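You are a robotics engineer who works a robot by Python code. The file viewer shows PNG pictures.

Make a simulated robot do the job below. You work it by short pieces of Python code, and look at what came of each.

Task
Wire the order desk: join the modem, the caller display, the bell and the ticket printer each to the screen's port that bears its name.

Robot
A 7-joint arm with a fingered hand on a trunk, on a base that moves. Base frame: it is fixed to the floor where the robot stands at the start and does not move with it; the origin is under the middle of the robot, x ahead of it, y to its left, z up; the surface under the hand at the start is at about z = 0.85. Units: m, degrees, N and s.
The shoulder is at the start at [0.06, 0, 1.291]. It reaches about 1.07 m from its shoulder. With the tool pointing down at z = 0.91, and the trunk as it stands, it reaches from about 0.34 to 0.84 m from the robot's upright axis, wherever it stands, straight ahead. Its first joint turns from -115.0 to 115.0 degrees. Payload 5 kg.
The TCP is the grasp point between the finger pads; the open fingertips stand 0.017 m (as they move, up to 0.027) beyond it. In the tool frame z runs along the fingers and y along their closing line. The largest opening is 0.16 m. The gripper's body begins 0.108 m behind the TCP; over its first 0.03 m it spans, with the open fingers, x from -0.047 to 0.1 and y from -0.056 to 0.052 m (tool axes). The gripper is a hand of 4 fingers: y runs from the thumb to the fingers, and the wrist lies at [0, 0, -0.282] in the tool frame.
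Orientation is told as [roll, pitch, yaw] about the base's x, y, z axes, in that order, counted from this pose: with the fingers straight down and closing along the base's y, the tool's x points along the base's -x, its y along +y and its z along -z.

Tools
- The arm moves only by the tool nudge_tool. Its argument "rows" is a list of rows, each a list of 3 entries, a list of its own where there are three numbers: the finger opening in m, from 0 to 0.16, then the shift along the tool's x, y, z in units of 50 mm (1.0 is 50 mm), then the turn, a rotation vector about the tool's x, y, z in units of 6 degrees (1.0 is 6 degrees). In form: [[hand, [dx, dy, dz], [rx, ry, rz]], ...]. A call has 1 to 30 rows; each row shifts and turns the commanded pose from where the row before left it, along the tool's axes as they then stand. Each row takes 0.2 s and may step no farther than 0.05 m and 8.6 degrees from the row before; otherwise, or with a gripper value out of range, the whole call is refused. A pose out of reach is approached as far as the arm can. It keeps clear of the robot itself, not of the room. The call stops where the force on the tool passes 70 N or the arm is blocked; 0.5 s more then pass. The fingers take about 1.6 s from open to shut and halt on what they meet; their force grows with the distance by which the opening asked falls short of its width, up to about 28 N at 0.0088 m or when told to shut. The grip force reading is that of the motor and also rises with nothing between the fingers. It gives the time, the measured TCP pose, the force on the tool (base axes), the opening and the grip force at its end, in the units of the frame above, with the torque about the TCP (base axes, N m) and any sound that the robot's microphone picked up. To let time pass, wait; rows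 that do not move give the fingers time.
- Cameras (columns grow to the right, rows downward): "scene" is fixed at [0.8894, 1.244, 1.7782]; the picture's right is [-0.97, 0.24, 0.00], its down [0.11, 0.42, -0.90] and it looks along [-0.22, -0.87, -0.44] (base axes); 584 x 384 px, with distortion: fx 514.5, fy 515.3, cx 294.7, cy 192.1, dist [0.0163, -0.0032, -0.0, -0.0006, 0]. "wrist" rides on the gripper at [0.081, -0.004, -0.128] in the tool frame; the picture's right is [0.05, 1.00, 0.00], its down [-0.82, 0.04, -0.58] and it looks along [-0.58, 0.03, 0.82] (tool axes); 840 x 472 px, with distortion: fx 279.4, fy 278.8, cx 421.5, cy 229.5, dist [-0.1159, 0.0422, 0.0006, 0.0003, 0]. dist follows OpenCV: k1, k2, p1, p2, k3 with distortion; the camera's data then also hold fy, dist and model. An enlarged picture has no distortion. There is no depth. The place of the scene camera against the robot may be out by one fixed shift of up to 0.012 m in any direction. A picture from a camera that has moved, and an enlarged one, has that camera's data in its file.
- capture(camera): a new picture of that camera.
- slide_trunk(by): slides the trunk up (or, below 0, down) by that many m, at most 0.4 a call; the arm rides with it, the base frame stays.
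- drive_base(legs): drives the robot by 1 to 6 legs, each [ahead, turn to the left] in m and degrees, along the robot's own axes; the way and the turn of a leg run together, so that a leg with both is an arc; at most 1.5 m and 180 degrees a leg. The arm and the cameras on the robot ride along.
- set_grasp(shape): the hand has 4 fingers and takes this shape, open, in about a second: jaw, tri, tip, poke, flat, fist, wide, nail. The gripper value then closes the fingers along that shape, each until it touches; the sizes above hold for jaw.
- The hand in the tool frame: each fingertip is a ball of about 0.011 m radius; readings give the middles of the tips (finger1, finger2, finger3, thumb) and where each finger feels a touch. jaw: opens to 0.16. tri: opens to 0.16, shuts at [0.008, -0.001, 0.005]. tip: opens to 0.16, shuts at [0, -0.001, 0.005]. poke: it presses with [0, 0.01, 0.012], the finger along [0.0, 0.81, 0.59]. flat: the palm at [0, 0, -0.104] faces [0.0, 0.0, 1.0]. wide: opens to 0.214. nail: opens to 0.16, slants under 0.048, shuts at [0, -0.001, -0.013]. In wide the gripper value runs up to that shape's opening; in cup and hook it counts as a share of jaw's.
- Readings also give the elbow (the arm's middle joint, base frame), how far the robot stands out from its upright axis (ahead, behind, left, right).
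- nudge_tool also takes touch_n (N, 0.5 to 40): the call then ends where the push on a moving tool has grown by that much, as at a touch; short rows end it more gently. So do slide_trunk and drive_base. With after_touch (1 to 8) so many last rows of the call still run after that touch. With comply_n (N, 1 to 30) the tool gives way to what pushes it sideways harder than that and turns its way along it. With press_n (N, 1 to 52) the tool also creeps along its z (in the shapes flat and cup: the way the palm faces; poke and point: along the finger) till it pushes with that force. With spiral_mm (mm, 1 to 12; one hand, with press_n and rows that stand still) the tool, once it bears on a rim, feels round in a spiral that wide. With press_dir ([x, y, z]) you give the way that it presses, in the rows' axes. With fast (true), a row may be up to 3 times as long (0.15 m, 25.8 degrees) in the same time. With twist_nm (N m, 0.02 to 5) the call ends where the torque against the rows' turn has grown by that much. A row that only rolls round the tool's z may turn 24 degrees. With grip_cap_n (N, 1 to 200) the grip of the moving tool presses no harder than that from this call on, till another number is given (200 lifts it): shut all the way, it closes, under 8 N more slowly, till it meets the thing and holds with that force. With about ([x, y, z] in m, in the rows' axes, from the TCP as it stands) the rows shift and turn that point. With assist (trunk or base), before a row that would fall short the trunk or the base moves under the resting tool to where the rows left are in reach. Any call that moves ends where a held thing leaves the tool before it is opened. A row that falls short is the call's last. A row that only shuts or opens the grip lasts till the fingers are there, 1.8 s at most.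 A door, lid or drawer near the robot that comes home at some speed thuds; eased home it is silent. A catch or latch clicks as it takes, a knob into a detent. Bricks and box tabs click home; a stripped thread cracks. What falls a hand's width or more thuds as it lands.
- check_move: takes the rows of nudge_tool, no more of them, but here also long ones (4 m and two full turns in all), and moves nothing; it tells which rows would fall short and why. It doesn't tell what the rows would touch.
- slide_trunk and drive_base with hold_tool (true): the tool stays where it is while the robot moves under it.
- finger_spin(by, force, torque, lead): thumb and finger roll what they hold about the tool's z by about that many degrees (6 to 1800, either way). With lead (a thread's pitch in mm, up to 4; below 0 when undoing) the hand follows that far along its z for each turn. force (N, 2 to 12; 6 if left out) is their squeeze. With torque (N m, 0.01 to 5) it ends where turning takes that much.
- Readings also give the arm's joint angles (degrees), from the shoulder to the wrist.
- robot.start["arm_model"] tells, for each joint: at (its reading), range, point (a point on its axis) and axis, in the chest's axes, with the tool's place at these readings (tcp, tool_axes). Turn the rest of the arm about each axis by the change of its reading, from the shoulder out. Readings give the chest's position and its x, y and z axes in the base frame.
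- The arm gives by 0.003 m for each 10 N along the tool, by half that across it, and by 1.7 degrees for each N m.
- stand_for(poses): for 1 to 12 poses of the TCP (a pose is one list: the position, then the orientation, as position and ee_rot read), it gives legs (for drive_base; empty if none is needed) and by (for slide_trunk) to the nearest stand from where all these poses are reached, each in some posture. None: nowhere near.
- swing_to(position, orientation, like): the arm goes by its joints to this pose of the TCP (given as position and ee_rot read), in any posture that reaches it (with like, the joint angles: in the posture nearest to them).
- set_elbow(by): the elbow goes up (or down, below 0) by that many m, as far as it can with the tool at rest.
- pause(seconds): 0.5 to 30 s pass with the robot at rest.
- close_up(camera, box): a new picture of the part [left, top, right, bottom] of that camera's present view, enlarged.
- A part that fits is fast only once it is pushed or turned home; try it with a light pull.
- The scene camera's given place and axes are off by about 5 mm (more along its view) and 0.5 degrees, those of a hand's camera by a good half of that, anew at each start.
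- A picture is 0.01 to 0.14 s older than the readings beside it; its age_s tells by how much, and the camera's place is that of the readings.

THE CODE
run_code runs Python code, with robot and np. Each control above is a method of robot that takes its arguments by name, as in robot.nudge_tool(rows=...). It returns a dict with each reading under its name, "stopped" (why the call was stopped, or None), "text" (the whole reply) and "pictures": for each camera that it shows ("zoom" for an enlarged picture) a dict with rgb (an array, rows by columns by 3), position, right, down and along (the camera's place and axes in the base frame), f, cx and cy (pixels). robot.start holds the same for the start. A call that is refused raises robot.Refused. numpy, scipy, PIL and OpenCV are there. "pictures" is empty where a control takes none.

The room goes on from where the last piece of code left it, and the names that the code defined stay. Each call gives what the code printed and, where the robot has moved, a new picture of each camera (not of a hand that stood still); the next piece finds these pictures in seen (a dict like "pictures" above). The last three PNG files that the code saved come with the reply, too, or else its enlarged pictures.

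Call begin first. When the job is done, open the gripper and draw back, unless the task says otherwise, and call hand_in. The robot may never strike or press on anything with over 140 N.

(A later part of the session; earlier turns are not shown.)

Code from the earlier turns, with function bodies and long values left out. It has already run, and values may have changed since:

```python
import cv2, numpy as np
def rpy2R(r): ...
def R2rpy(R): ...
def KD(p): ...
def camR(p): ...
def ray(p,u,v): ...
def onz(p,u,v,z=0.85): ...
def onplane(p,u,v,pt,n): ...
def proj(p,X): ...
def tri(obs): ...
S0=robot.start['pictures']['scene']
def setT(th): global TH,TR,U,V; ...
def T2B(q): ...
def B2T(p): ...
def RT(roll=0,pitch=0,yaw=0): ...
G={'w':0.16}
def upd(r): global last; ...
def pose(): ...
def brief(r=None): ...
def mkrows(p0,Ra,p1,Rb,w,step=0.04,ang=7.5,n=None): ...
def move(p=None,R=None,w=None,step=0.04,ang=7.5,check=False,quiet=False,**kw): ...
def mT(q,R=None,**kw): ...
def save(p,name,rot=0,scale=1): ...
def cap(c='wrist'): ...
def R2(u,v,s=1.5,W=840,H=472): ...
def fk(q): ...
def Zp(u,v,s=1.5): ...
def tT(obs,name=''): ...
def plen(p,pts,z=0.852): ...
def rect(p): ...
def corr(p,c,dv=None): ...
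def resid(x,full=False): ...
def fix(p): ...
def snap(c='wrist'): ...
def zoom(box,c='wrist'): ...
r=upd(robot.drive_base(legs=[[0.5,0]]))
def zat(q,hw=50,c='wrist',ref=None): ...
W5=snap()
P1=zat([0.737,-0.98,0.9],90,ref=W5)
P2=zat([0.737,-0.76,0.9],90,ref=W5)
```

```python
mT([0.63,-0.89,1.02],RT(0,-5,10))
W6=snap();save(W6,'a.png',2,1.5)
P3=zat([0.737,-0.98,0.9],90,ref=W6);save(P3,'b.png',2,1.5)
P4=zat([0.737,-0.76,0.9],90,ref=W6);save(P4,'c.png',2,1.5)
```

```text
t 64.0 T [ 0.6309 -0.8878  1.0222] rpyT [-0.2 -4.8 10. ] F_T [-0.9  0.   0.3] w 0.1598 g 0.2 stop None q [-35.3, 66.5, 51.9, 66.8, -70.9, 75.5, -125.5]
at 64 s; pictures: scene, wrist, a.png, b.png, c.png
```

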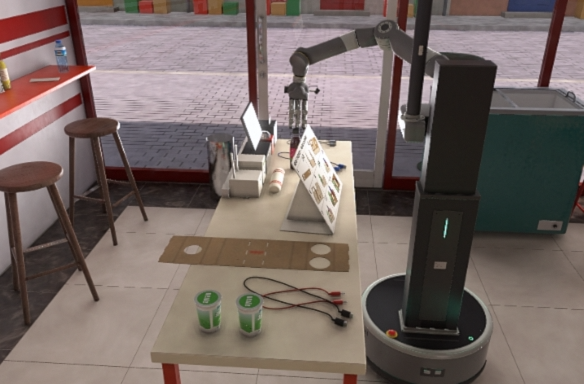

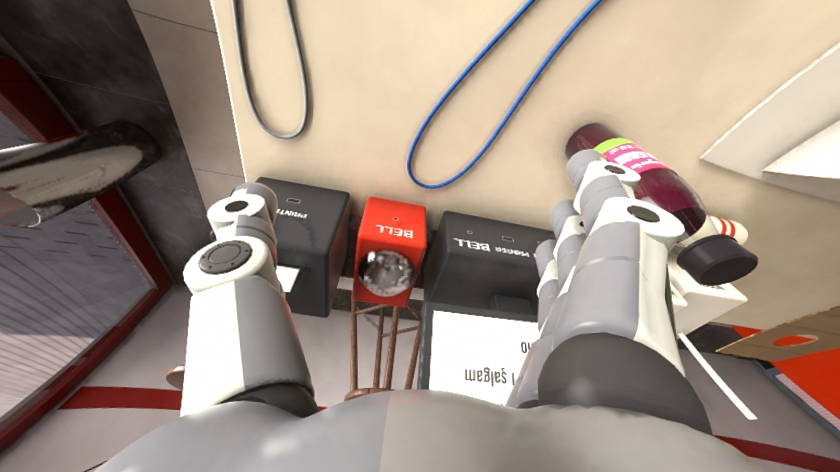

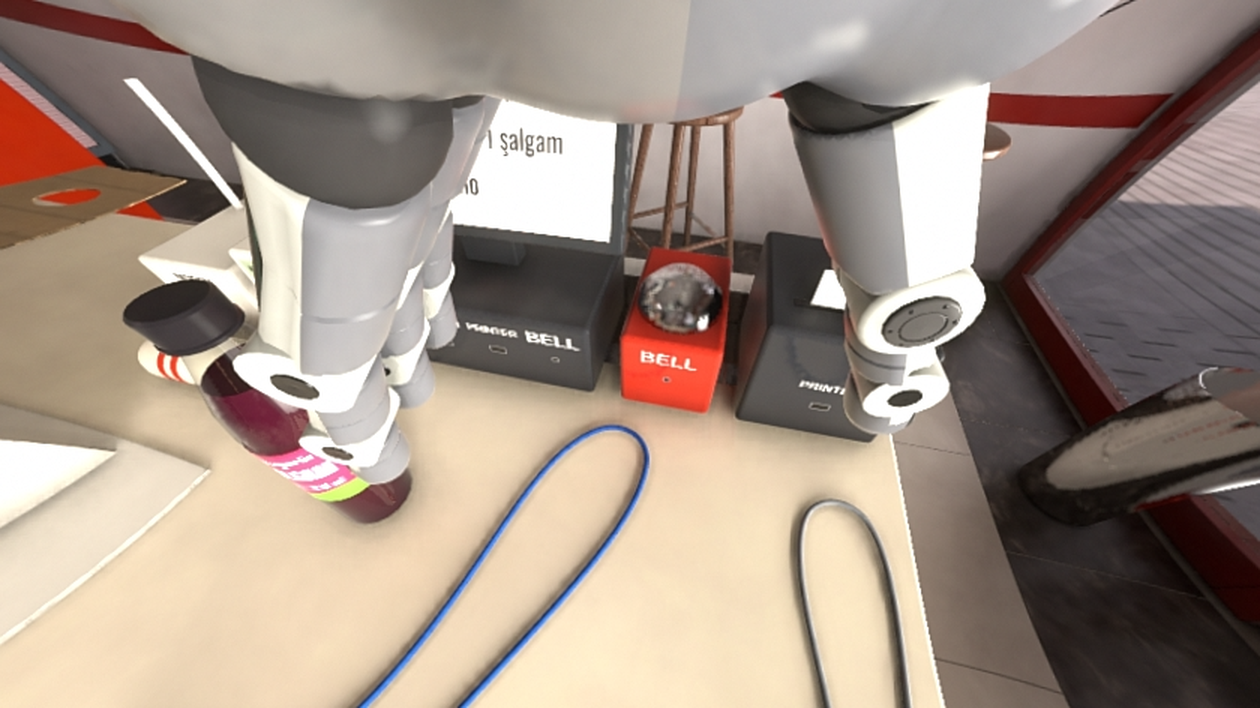

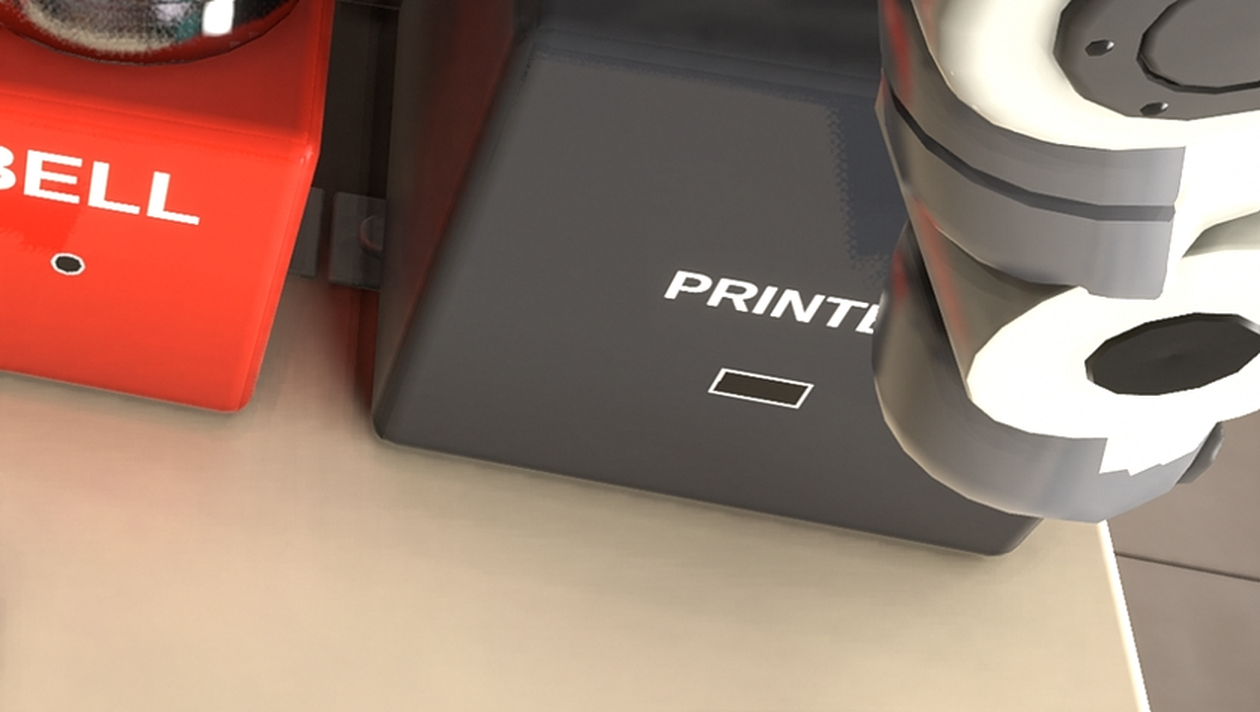

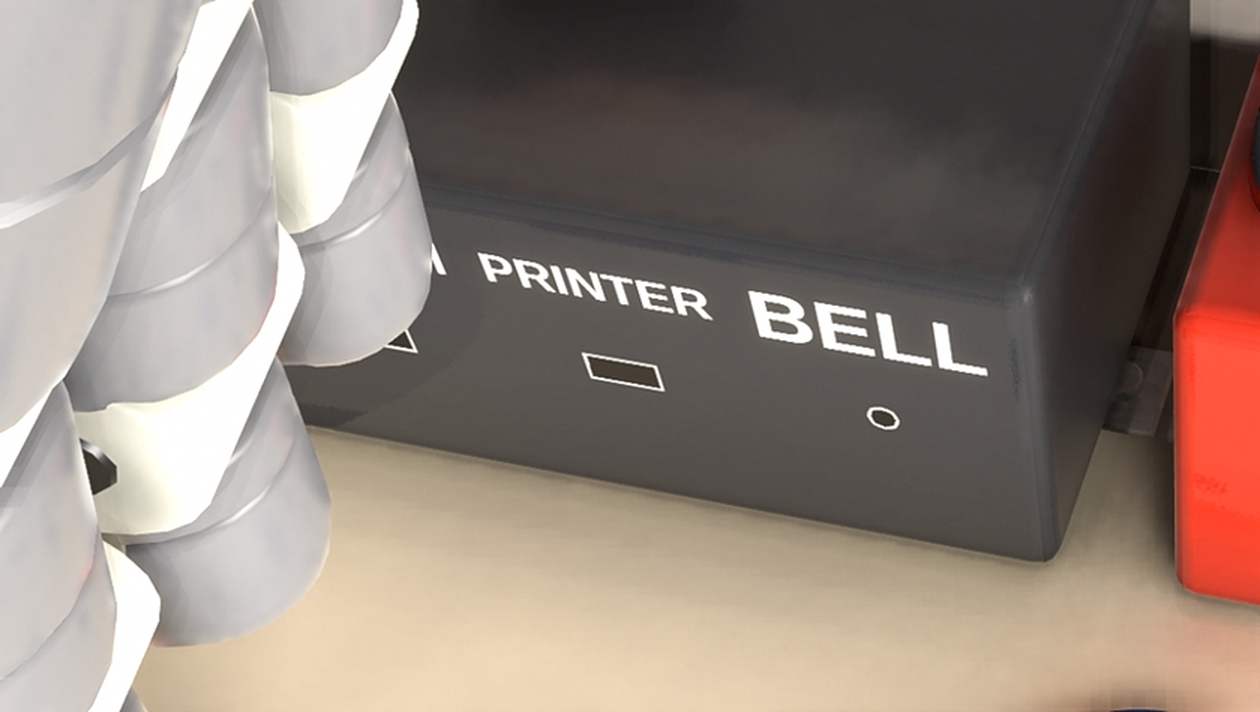

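```python
tT([(P1,*Zp(756.5,397.5)),(P3,*Zp(761,388))],'printer')
tT([(P1,*Zp(118,374)),(P3,*Zp(68,264))],'bell')
tT([(P2,*Zp(624,392.5)),(P4,*Zp(623,371.5))],'s printer')
tT([(P2,*Zp(887,401.5)),(P4,*Zp(883,418))],'s bell')
def onU(p,u,v,uu): return B2T(onplane(p,u,v,U*uu,U))
for p,l in [(P1,[(435,552),(1000,574),(290,547),(5,541)]),(P2,[(490,549),(1045,570)]),(P3,[(385,441),(995,555),(5,372),(235,412)]),(P4,[(315,426),(1045,562)])]:
    print([B2T(onz(p,*Zp(u,v))).round(4).tolist() for u,v in l])
print([onU(P1,*Zp(u,v),0.738) for u,v in [(721,383),(797,384),(793,412),(716,411)]])
print([onU(P2,*Zp(u,v),0.738) for u,v in [(586,378),(659,381),(662,407),(590,405)]])
print([onU(P1,*Zp(u,v),0.738) for u,v in [(105,374),(131,374)]])
tT([(W5,*R2(190,194)),(W6,*R2(178,302))],'bottle top')
tT([(W5,*R2(749,240)),(W6,*R2(812,303))],'x')
print('printer top',onU(P1,*Zp(700,25),0.738),'scr top',onU(P2,*Zp(900,220),0.738))
print('modem',onU(W5,*R2(137,347),0.738))
for n,(u,v) in dict(sign_br=(80,510)).items(): print(n,B2T(onz(W5,*R2(u,v))),B2T(onz(W6,*R2(208,470))))
```

```text
printer [ 0.7432 -1.0102  0.8884] [0.0002, 0.0002]
bell [ 0.7422 -0.892   0.8889] [0.0001, 0.0001]
s printer [ 0.7412 -0.751   0.8891] [0.0, 0.0]
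s bell [ 0.7414 -0.8015  0.8892] [0.0001, 0.0001]
[[0.7446, -0.9553, 0.85], [0.7449, -1.0651, 0.85], [0.7443, -0.9268, 0.85], [0.7424, -0.8707, 0.85]]
[[0.7439, -0.7156, 0.85], [0.7445, -0.8286, 0.85]]
[[0.7448, -0.9553, 0.85], [0.7455, -1.0645, 0.85], [0.7438, -0.8824, 0.85], [0.7448, -0.927, 0.85]]
[[0.7433, -0.6719, 0.85], [0.7444, -0.8286, 0.85]]
[array([ 0.738 , -1.0017,  0.8941]), array([ 0.738 , -1.0152,  0.8945]), array([ 0.738 , -1.0157,  0.8886]), array([ 0.738 , -1.0018,  0.8882])]
[array([ 0.738 , -0.7459,  0.8938]), array([ 0.738 , -0.7598,  0.8937]), array([ 0.738 , -0.7594,  0.8881]), array([ 0.738 , -0.7456,  0.8879])]
[array([ 0.738 , -0.8899,  0.8911]), array([ 0.738 , -0.8946,  0.8913])]
bottle top [ 0.6168 -0.6994  1.0378] [0.0002, 0.0002]
x [ 0.7238 -0.9688  0.9985] [0.0025, 0.0025]
printer top [ 0.738  -0.9864  0.9611] scr top [ 0.738  -0.8089  0.9282]
modem [ 0.738  -0.4378  0.8894]
sign_br [ 0.5959 -0.5516  0.85  ] [ 0.5956 -0.5516  0.85  ]
at 64 s; pictures: none, as the robot has not moved
```

```python
mT([0.5,-0.9,1.2],RT(0,0,0),quiet=True)
mT([0.5,-0.88,1.22],RT(0,0,-76))
r=upd(robot.set_grasp(shape='nail'));print(r['text'])
def grip(w,n=1,**kw):
    G['w']=w
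    r=upd(robot.nudge_tool(rows=[[w,[0,0,0],[0,0,0]]]*n,**kw));return r
ims=[]
for w in [0.048,0.026,0.012]:
    r=grip(w,2);print(w,r['width'],r['gripper_force'],r['fingertips'])
    u,v=proj(S0,T2B([0.5,-0.88,1.26]))[0]
    z=zoom([u-48,v-32,u+48,v+32],'scene');ims.append(z['rgb'])
    if w==0.026: save(snap(),'b.png',2,1.5)
save(np.vstack(ims),'a.png',0,1.5)
```

```text
t 68.3 T [ 0.4996 -0.8809  1.2189] rpyT [ -0.4  -0.1 -76.3] F_T [-0.1  0.3  0.4] w 0.1598 g 0.1 stop None q [-24.2, 36.6, 49.8, 84.1, -53.9, 86.5, -51.9]
t: 69.2
position: [0.1949, -0.9926, 1.2196]
ee_rot: [-0.2, -0.1, -94.5]
contact_force: [-0.2, -0.8, 0.1]
ft_torque: [-0.01, -0.04, -0.02]
width: 0.1598
gripper_force: 0.0
shape: nail
fingertips: [[0.0304, 0.1224, -0.0118], [0.0007, 0.0904, 0.0053], [-0.0297, 0.122, -0.0124], [-0.0006, -0.0928, 0.0042]]
joint angles: [-24.1, 36.5, 49.8, 84.1, -53.9, 86.6, -52.2]
elbow: [-0.122, -0.7739, 1.5847]
trunk travel left (down, up): [-0.899, 0.091]
robot x, y, heading: [-0.1587, -0.4679, -108.4]
stands out: [0.45, 0.302, 0.643, 0.345]
chest position: [-0.1565, -0.4702, 1.2902]
chest axes: [[-0.3172, -0.9484, -0.0001], [0.9484, -0.3172, -0.0002], [0.0002, -0.0001, 1.0]]
0.048 0.0485 0.1 [[0.0303, 0.1248, -0.0149], [-0.0005, 0.0339, -0.0112], [-0.0297, 0.1254, -0.015], [-0.0003, -0.0364, -0.0137]]
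0.026 0.0248 0.1 [[0.0298, 0.1223, -0.0128], [0.0002, 0.0233, -0.0122], [-0.03, 0.1217, -0.0128], [0.0006, -0.026, -0.0137]]
0.012 0.0114 0.0 [[0.0306, 0.124, -0.0154], [0.0006, 0.0151, -0.0115], [-0.03, 0.125, -0.015], [0.0007, -0.0189, -0.0141]]
at 75 s; pictures: scene, wrist, b.png, a.png
```

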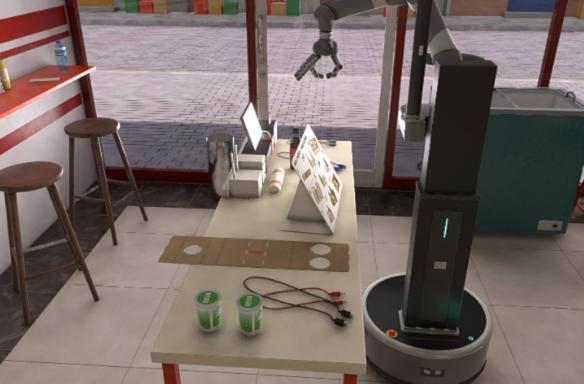

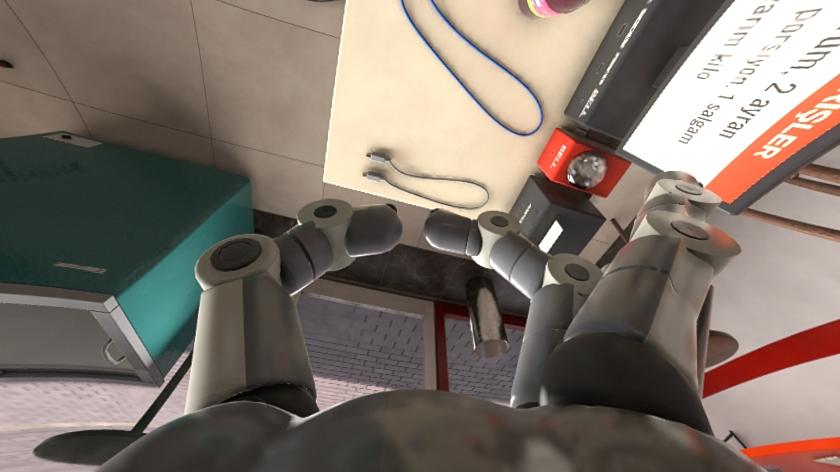

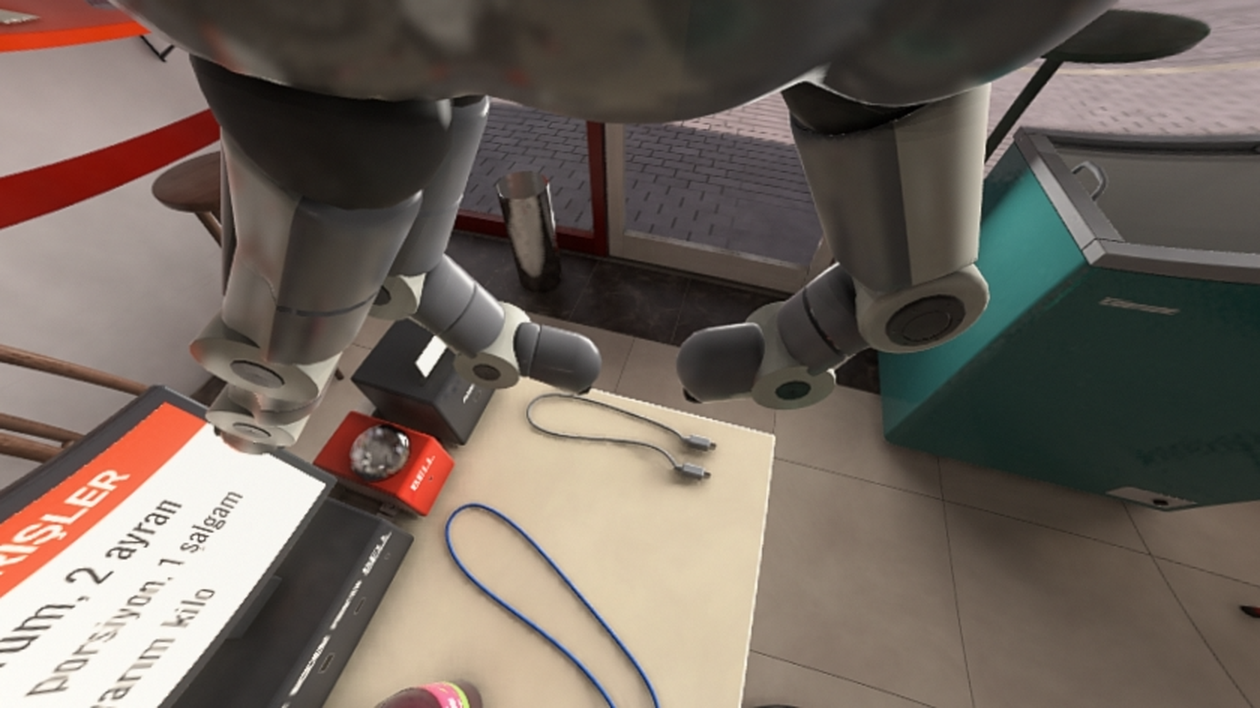

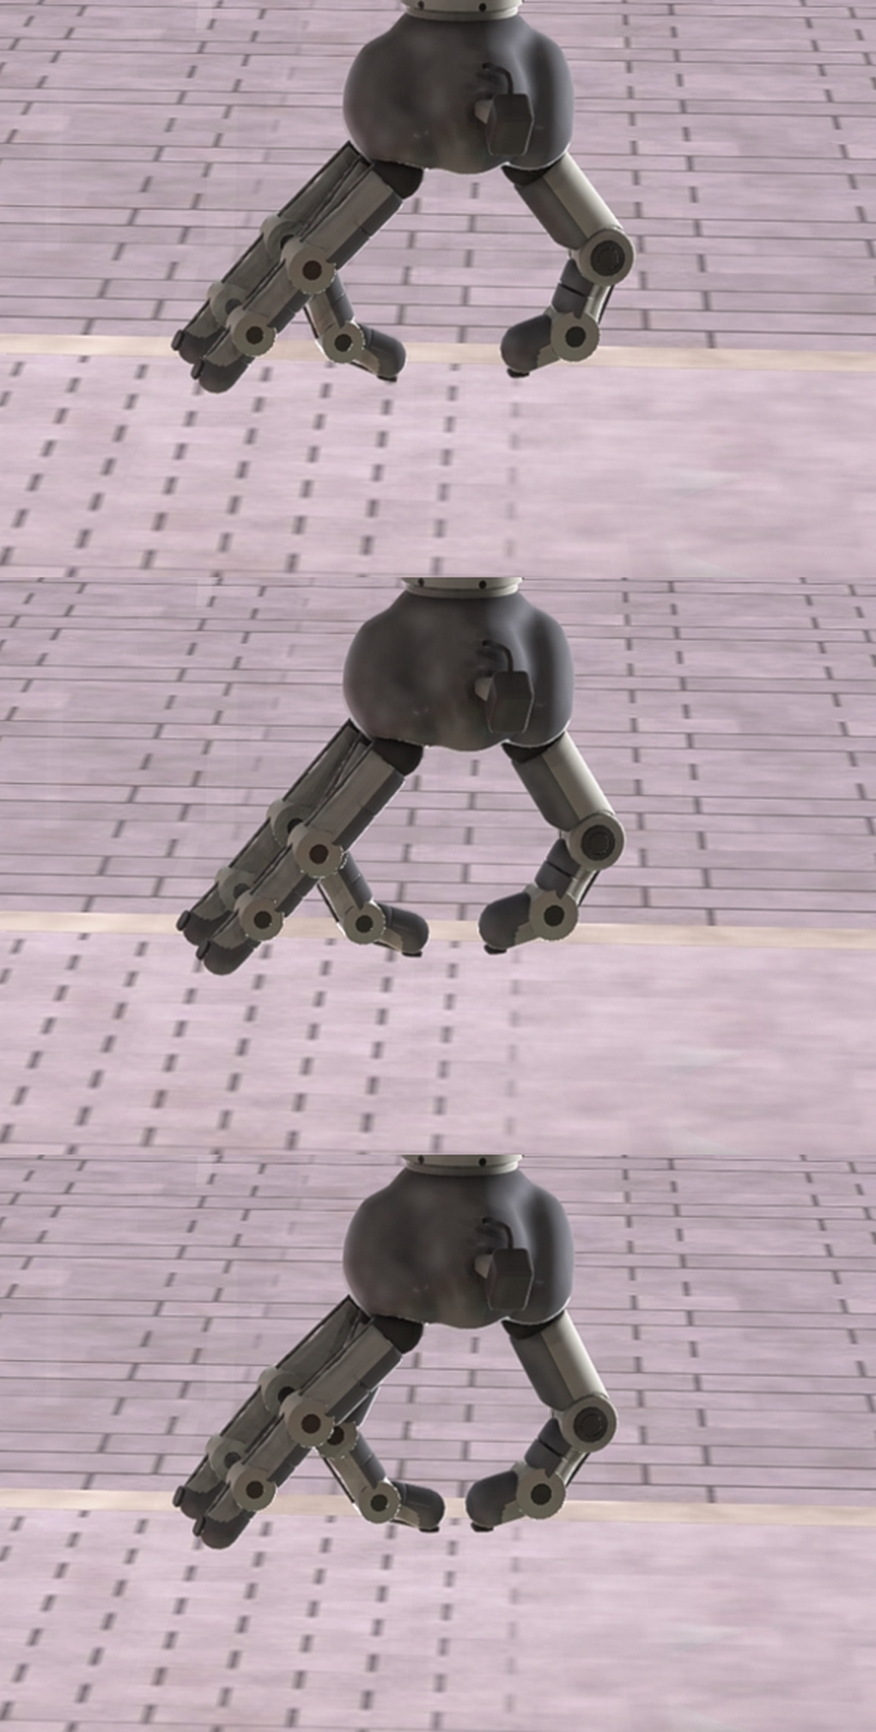

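```python
grip(0.06,2)
r=upd(robot.set_grasp(shape='tip'))
ims=[]
for w in [0.03,0.016,0.0]:
    r=grip(w,2);print(w,r['width'],r['gripper_force'],r['fingertips'])
    u,v=proj(S0,T2B([0.5,-0.88,1.26]))[0]
    z=zoom([u-48,v-32,u+48,v+32],'scene');ims.append(z['rgb'])
    if w==0.016: HZ=z;HW=snap();save(HW,'b.png',2,1.5);HZw=zoom([340,150,510,250]);save(HZw,'c.png',2,1.5)
save(np.vstack(ims),'a.png',0,1.5);print(r['text'])
```

```text
0.03 0.031 0.0 [[0.03, 0.1256, -0.0149], [-0.0012, 0.0251, 0.0065], [-0.0298, 0.1239, -0.0139], [0.0005, -0.0286, 0.0039]]
0.016 0.0162 0.1 [[0.031, 0.1234, -0.0134], [-0.0011, 0.0178, 0.0067], [-0.0298, 0.1239, -0.0139], [0.0, -0.0201, 0.0044]]
0.0 0.0001 27.8 [[0.0304, 0.1052, -0.0002], [0.0005, 0.0067, 0.0063], [-0.03, 0.1105, -0.0043], [0.0001, -0.0091, 0.0028]]
t: 83.6
position: [0.1949, -0.9926, 1.2196]
ee_rot: [-0.2, -0.1, -94.5]
contact_force: [0.8, -0.4, -0.9]
mean force: [0.1, 0.02, 0.17]
ft_torque: [0.0, 0.03, 0.0]
width: 0.0001
gripper_force: 27.8
shape: tip
fingertips: [[0.0304, 0.1052, -0.0002], [0.0005, 0.0067, 0.0063], [-0.03, 0.1105, -0.0043], [0.0001, -0.0091, 0.0028]]
joint angles: [-24.1, 36.5, 49.8, 84.1, -53.9, 86.6, -52.2]
elbow: [-0.122, -0.7739, 1.5847]
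joints allow a turn about the tool's z of: [240.0, -120.0]
trunk travel left (down, up): [-0.899, 0.091]
robot x, y, heading: [-0.1587, -0.4679, -108.4]
stands out: [0.45, 0.302, 0.632, 0.345]
chest position: [-0.1565, -0.4702, 1.2902]
chest axes: [[-0.3172, -0.9484, -0.0001], [0.9484, -0.3172, -0.0002], [0.0002, -0.0001, 1.0]]
at 84 s; pictures: scene, wrist, b.png, c.png, a.png
```

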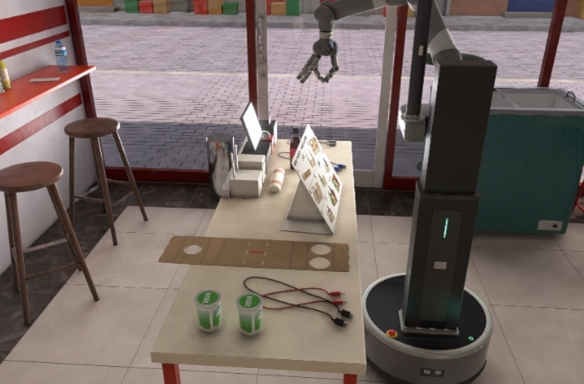

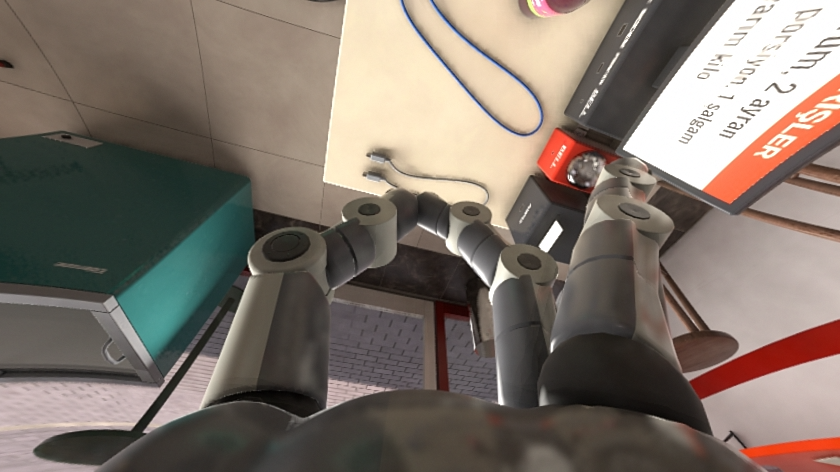

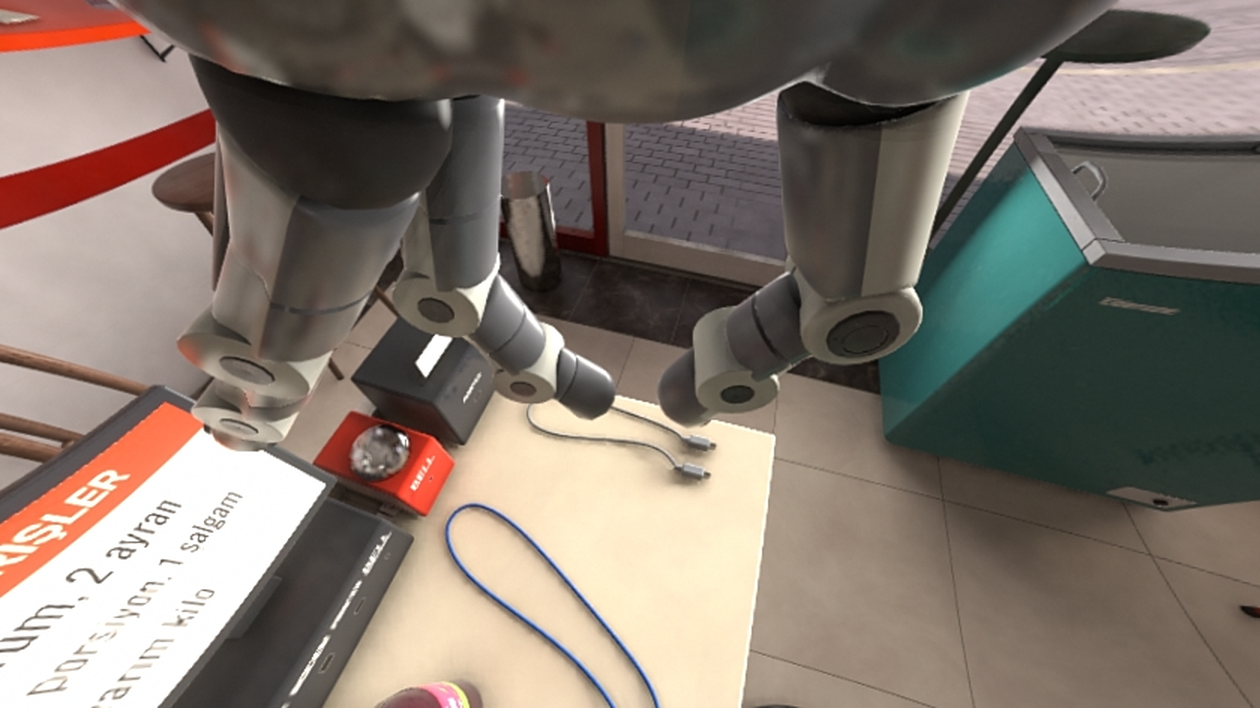

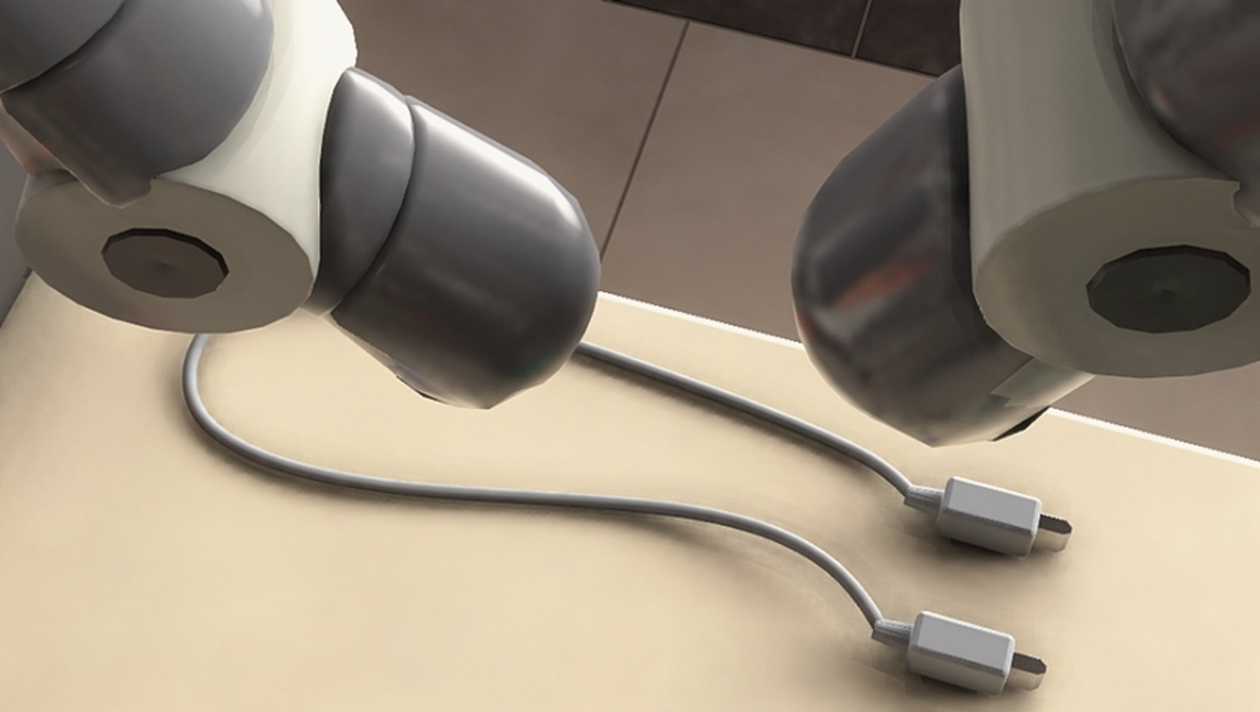

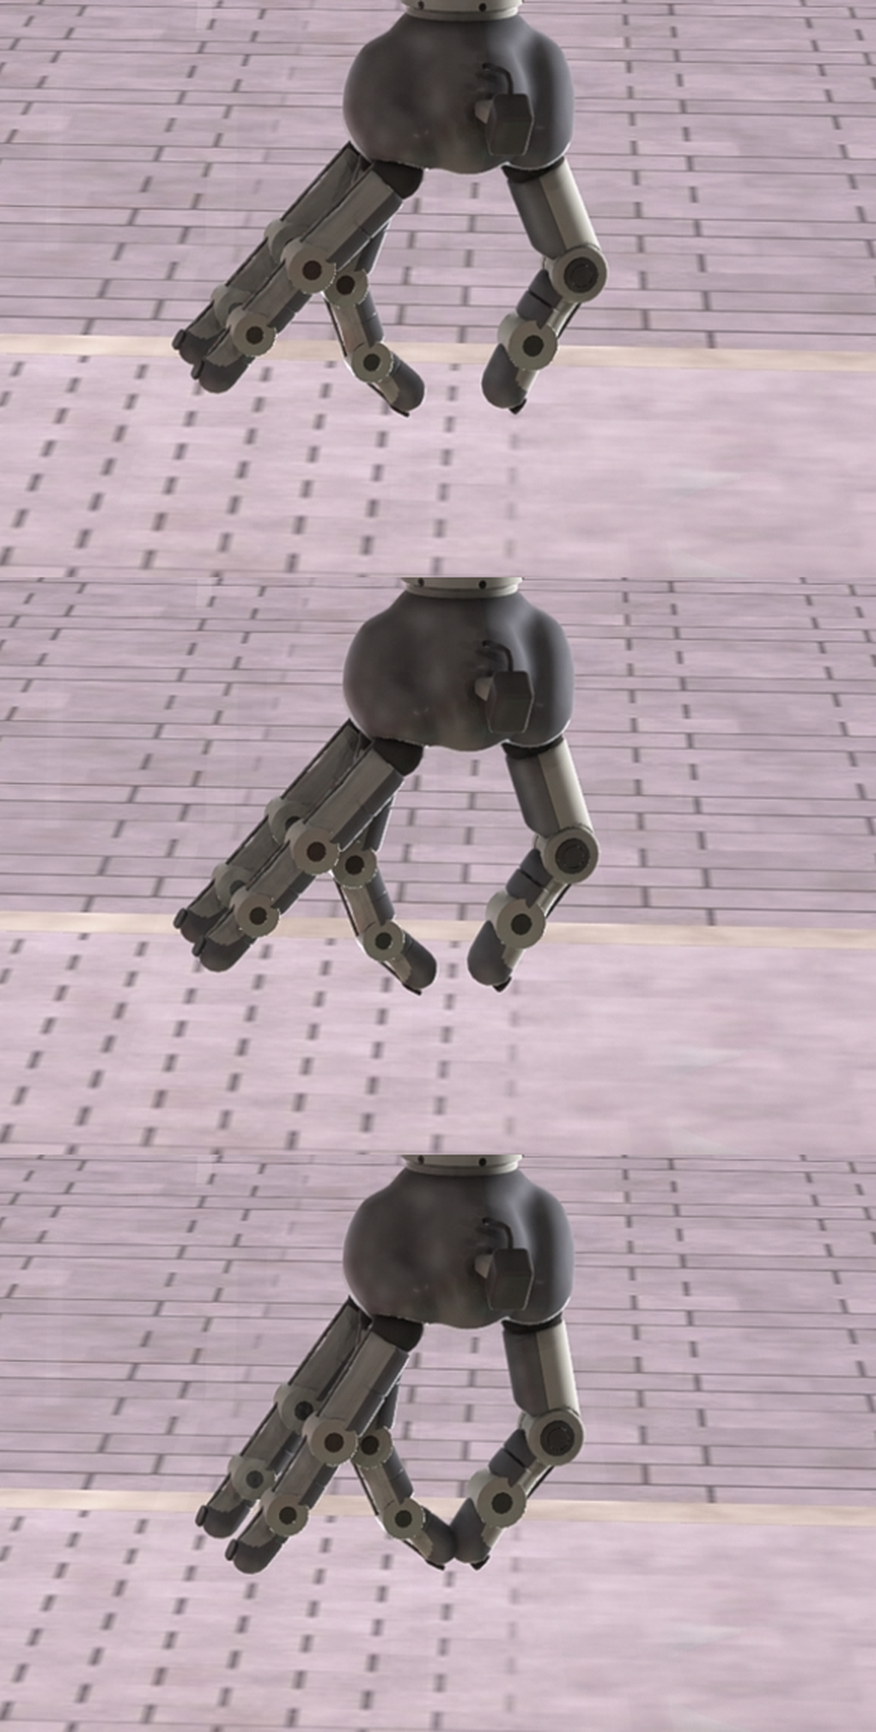

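```python
grip(0.08,2)
r=upd(robot.set_grasp(shape='jaw'));G['w']=0.16
mT([0.5,-0.8,1.2],RT(0,0,0),quiet=True)
mT([0.47,-0.72,1.12],RT(0,-12,0))
W7=snap();save(W7,'a.png',2,1.5)
B1=zat([0.617,-0.70,0.95],130,ref=W7);save(B1,'b.png',2,1.5)
u,v=proj(S0,T2B([0.617,-0.70,0.95]))[0]
SB=zoom([u-48,v-32,u+48,v+32],'scene');save(SB,'c.png',0,1.5)
```

```text
t 89.7 T [ 0.4694 -0.7199  1.1199] rpyT [ -0.2 -12.1  -0.1] F_T [-0.9 -0.4 -0.7] w 0.1597 g 0.2 stop None q [-10.6, 34.8, 70.2, 120.6, -59.1, 49.6, -85.7]
at 90 s; pictures: scene, wrist, a.png, b.png, c.png
```

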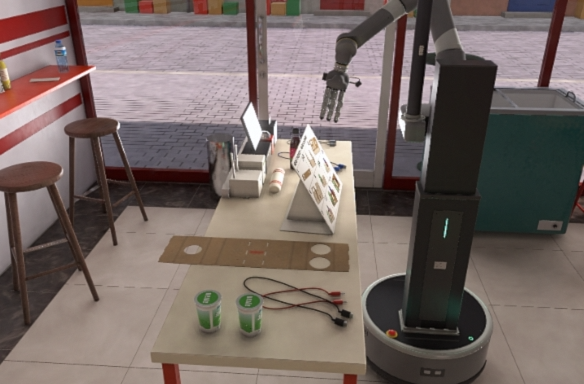

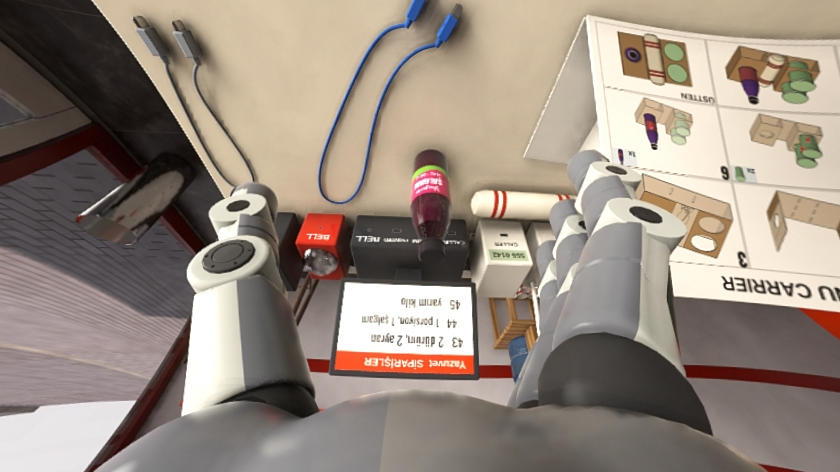

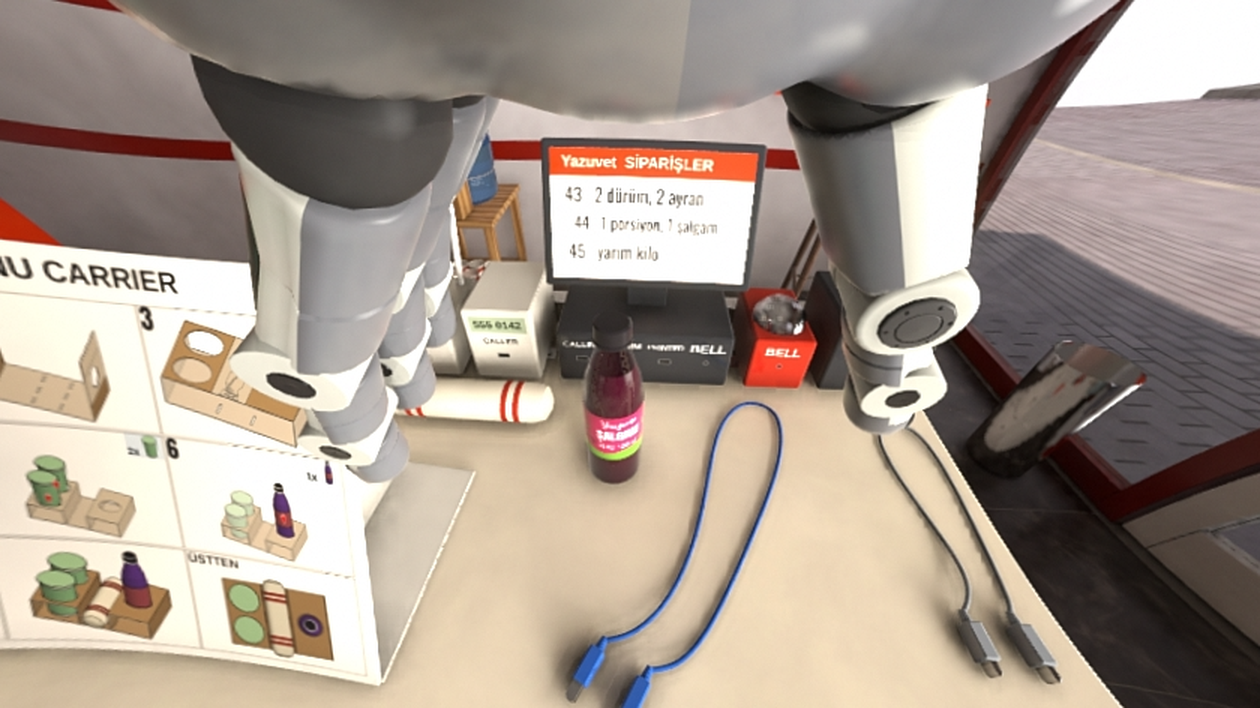

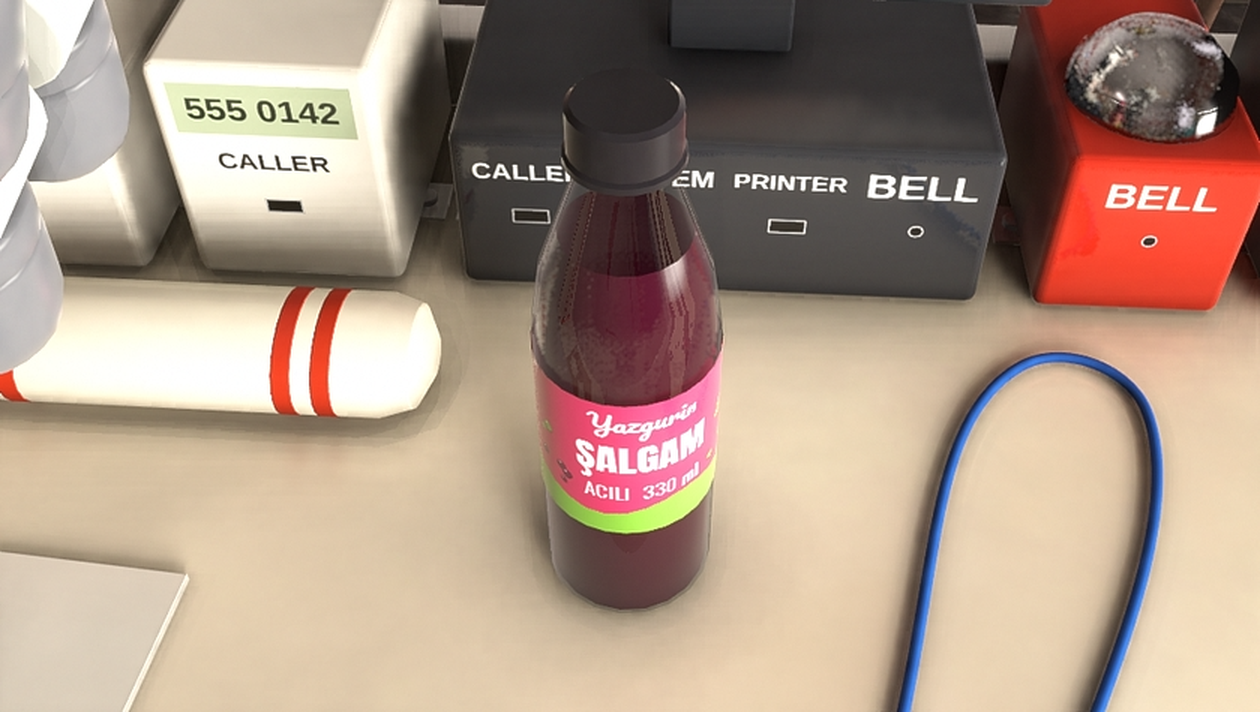

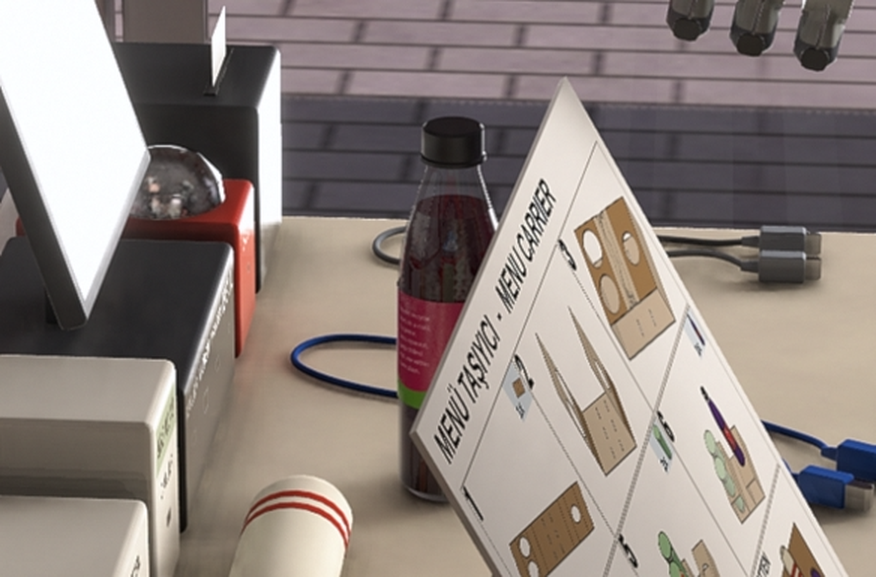

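```python
bt=tT([(W5,*R2(190,194)),(W6,*R2(178,302)),(B1,*Zp(624,104))],'bottle top')
print('bottle base front',B2T(onz(B1,*Zp(630,610))))
print('width',onU(B1,*Zp(532,350),bt[0]),onU(B1,*Zp(722,345),bt[0]))
print('cap',onU(B1,*Zp(563,112),bt[0]),onU(B1,*Zp(686,110),bt[0]))
for n,uv in dict(caller=(285.5,206),scaller=(530.5,216),sprinter=(786.5,227),sbell=(915.5,231.5),bell=(1149,241),calTL=(148,62),calTR=(382,70)).items(): print(n,onU(B1,*Zp(*uv),0.7425))
# wrap: silhouette rays
for uv in [(200,282),(200,408),(441,350)]:
    o,w=ray(B1,*Zp(*uv));print(B2T(o),B2T(w),B2T(onz(B1,*Zp(*uv),0.872)))
for p,uvs in [(W5,[(130,374),(130,431)])]:
    for uv in uvs:
        o,w=ray(p,*R2(*uv));print(B2T(o),B2T(w),B2T(onz(p,*R2(*uv),0.872)))
for uv in [(455,180),(400,300),(420,130),(490,130),(455,120)]:
    print(B2T(onplane(SB,(uv[0]+.5)/1.5-.5,(uv[1]+.5)/1.5-.5,V*bt[1],V)))
```

```text
bottle top [ 0.6169 -0.6993  1.0378] [0.0002, 0.0002, 0.0001]
bottle base front [ 0.5932 -0.701   0.85  ]
width [ 0.6169 -0.6714  0.9476] [ 0.6169 -0.7266  0.9535]
cap [ 0.6169 -0.6842  1.0348] [ 0.6169 -0.7145  1.0369]
caller [ 0.7425 -0.5531  0.8875]
scaller [ 0.7425 -0.6508  0.8879]
sprinter [ 0.7425 -0.7517  0.8879]
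sbell [ 0.7425 -0.8021  0.8885]
bell [ 0.7425 -0.8925  0.8888]
calTL [ 0.7425 -0.5153  0.9547]
calTR [ 0.7425 -0.601   0.9553]
[ 0.3612 -0.7214  1.2283] [ 0.6543  0.3657 -0.662 ] [ 0.7134 -0.5246  0.872 ]
[ 0.3612 -0.7214  1.2283] [ 0.5889  0.3591 -0.7241] [ 0.651  -0.5447  0.872 ]
[ 0.3612 -0.7214  1.2283] [ 0.6578  0.1979 -0.7267] [ 0.6837 -0.6243  0.872 ]
[ 0.4394 -0.9007  1.0599] [ 0.4923  0.8051 -0.3309] [ 0.7189 -0.4436  0.872 ]
[ 0.4394 -0.9007  1.0599] [ 0.4458  0.7969 -0.4078] [ 0.6447 -0.5336  0.872 ]
[ 0.6113 -0.6993  1.0095]
[ 0.6386 -0.6993  0.9458]
[ 0.6284 -0.6993  1.0348]
[ 0.5942 -0.6993  1.0357]
[ 0.6113 -0.6993  1.0404]
at 90 s; pictures: none, as the robot has not moved
```

```python
BOT0=np.array([0.617,-0.6995])
mT([0.55,-0.70,1.14],RT(0,0,0),w=0.10)
mT([0.617,-0.6985,1.09],RT(0,0,0))
mT([0.617,-0.6985,1.02],RT(0,0,0),step=0.015,touch_n=5)
save(snap(),'a.png',2,1.5)
u,v=proj(S0,T2B([0.617,-0.70,1.02]))[0]
save(zoom([u-48,v-32,u+48,v+32],'scene'),'c.png',0,1.5)
```

```text
t 90.8 T [ 0.55   -0.7014  1.1402] rpyT [ 0.5  0.4 -0.1] F_T [ 0.8 -0.3 -0.3] w 0.1117 g 6.1 stop None q [-34.4, 43.6, 59.2, 94.7, -61.9, 77.7, -98.0]
t 92.3 T [ 0.6182 -0.6975  1.0906] rpyT [-0.1  0.  -0.1] F_T [-0.   0.1 -0.3] w 0.0993 g 0.0 stop None q [-44.9, 53.5, 53.2, 82.2, -66.9, 78.7, -97.5]
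t 95.7 T [ 0.6169 -0.6978  1.0191] rpyT [-0.   0.1  0.4] F_T [0.4 0.3 0.2] w 0.0993 g 0.1 stop None q [-45.5, 59.2, 51.2, 83.7, -69.8, 72.2, -93.0]
at 96 s; pictures: scene, wrist, a.png, c.png
```

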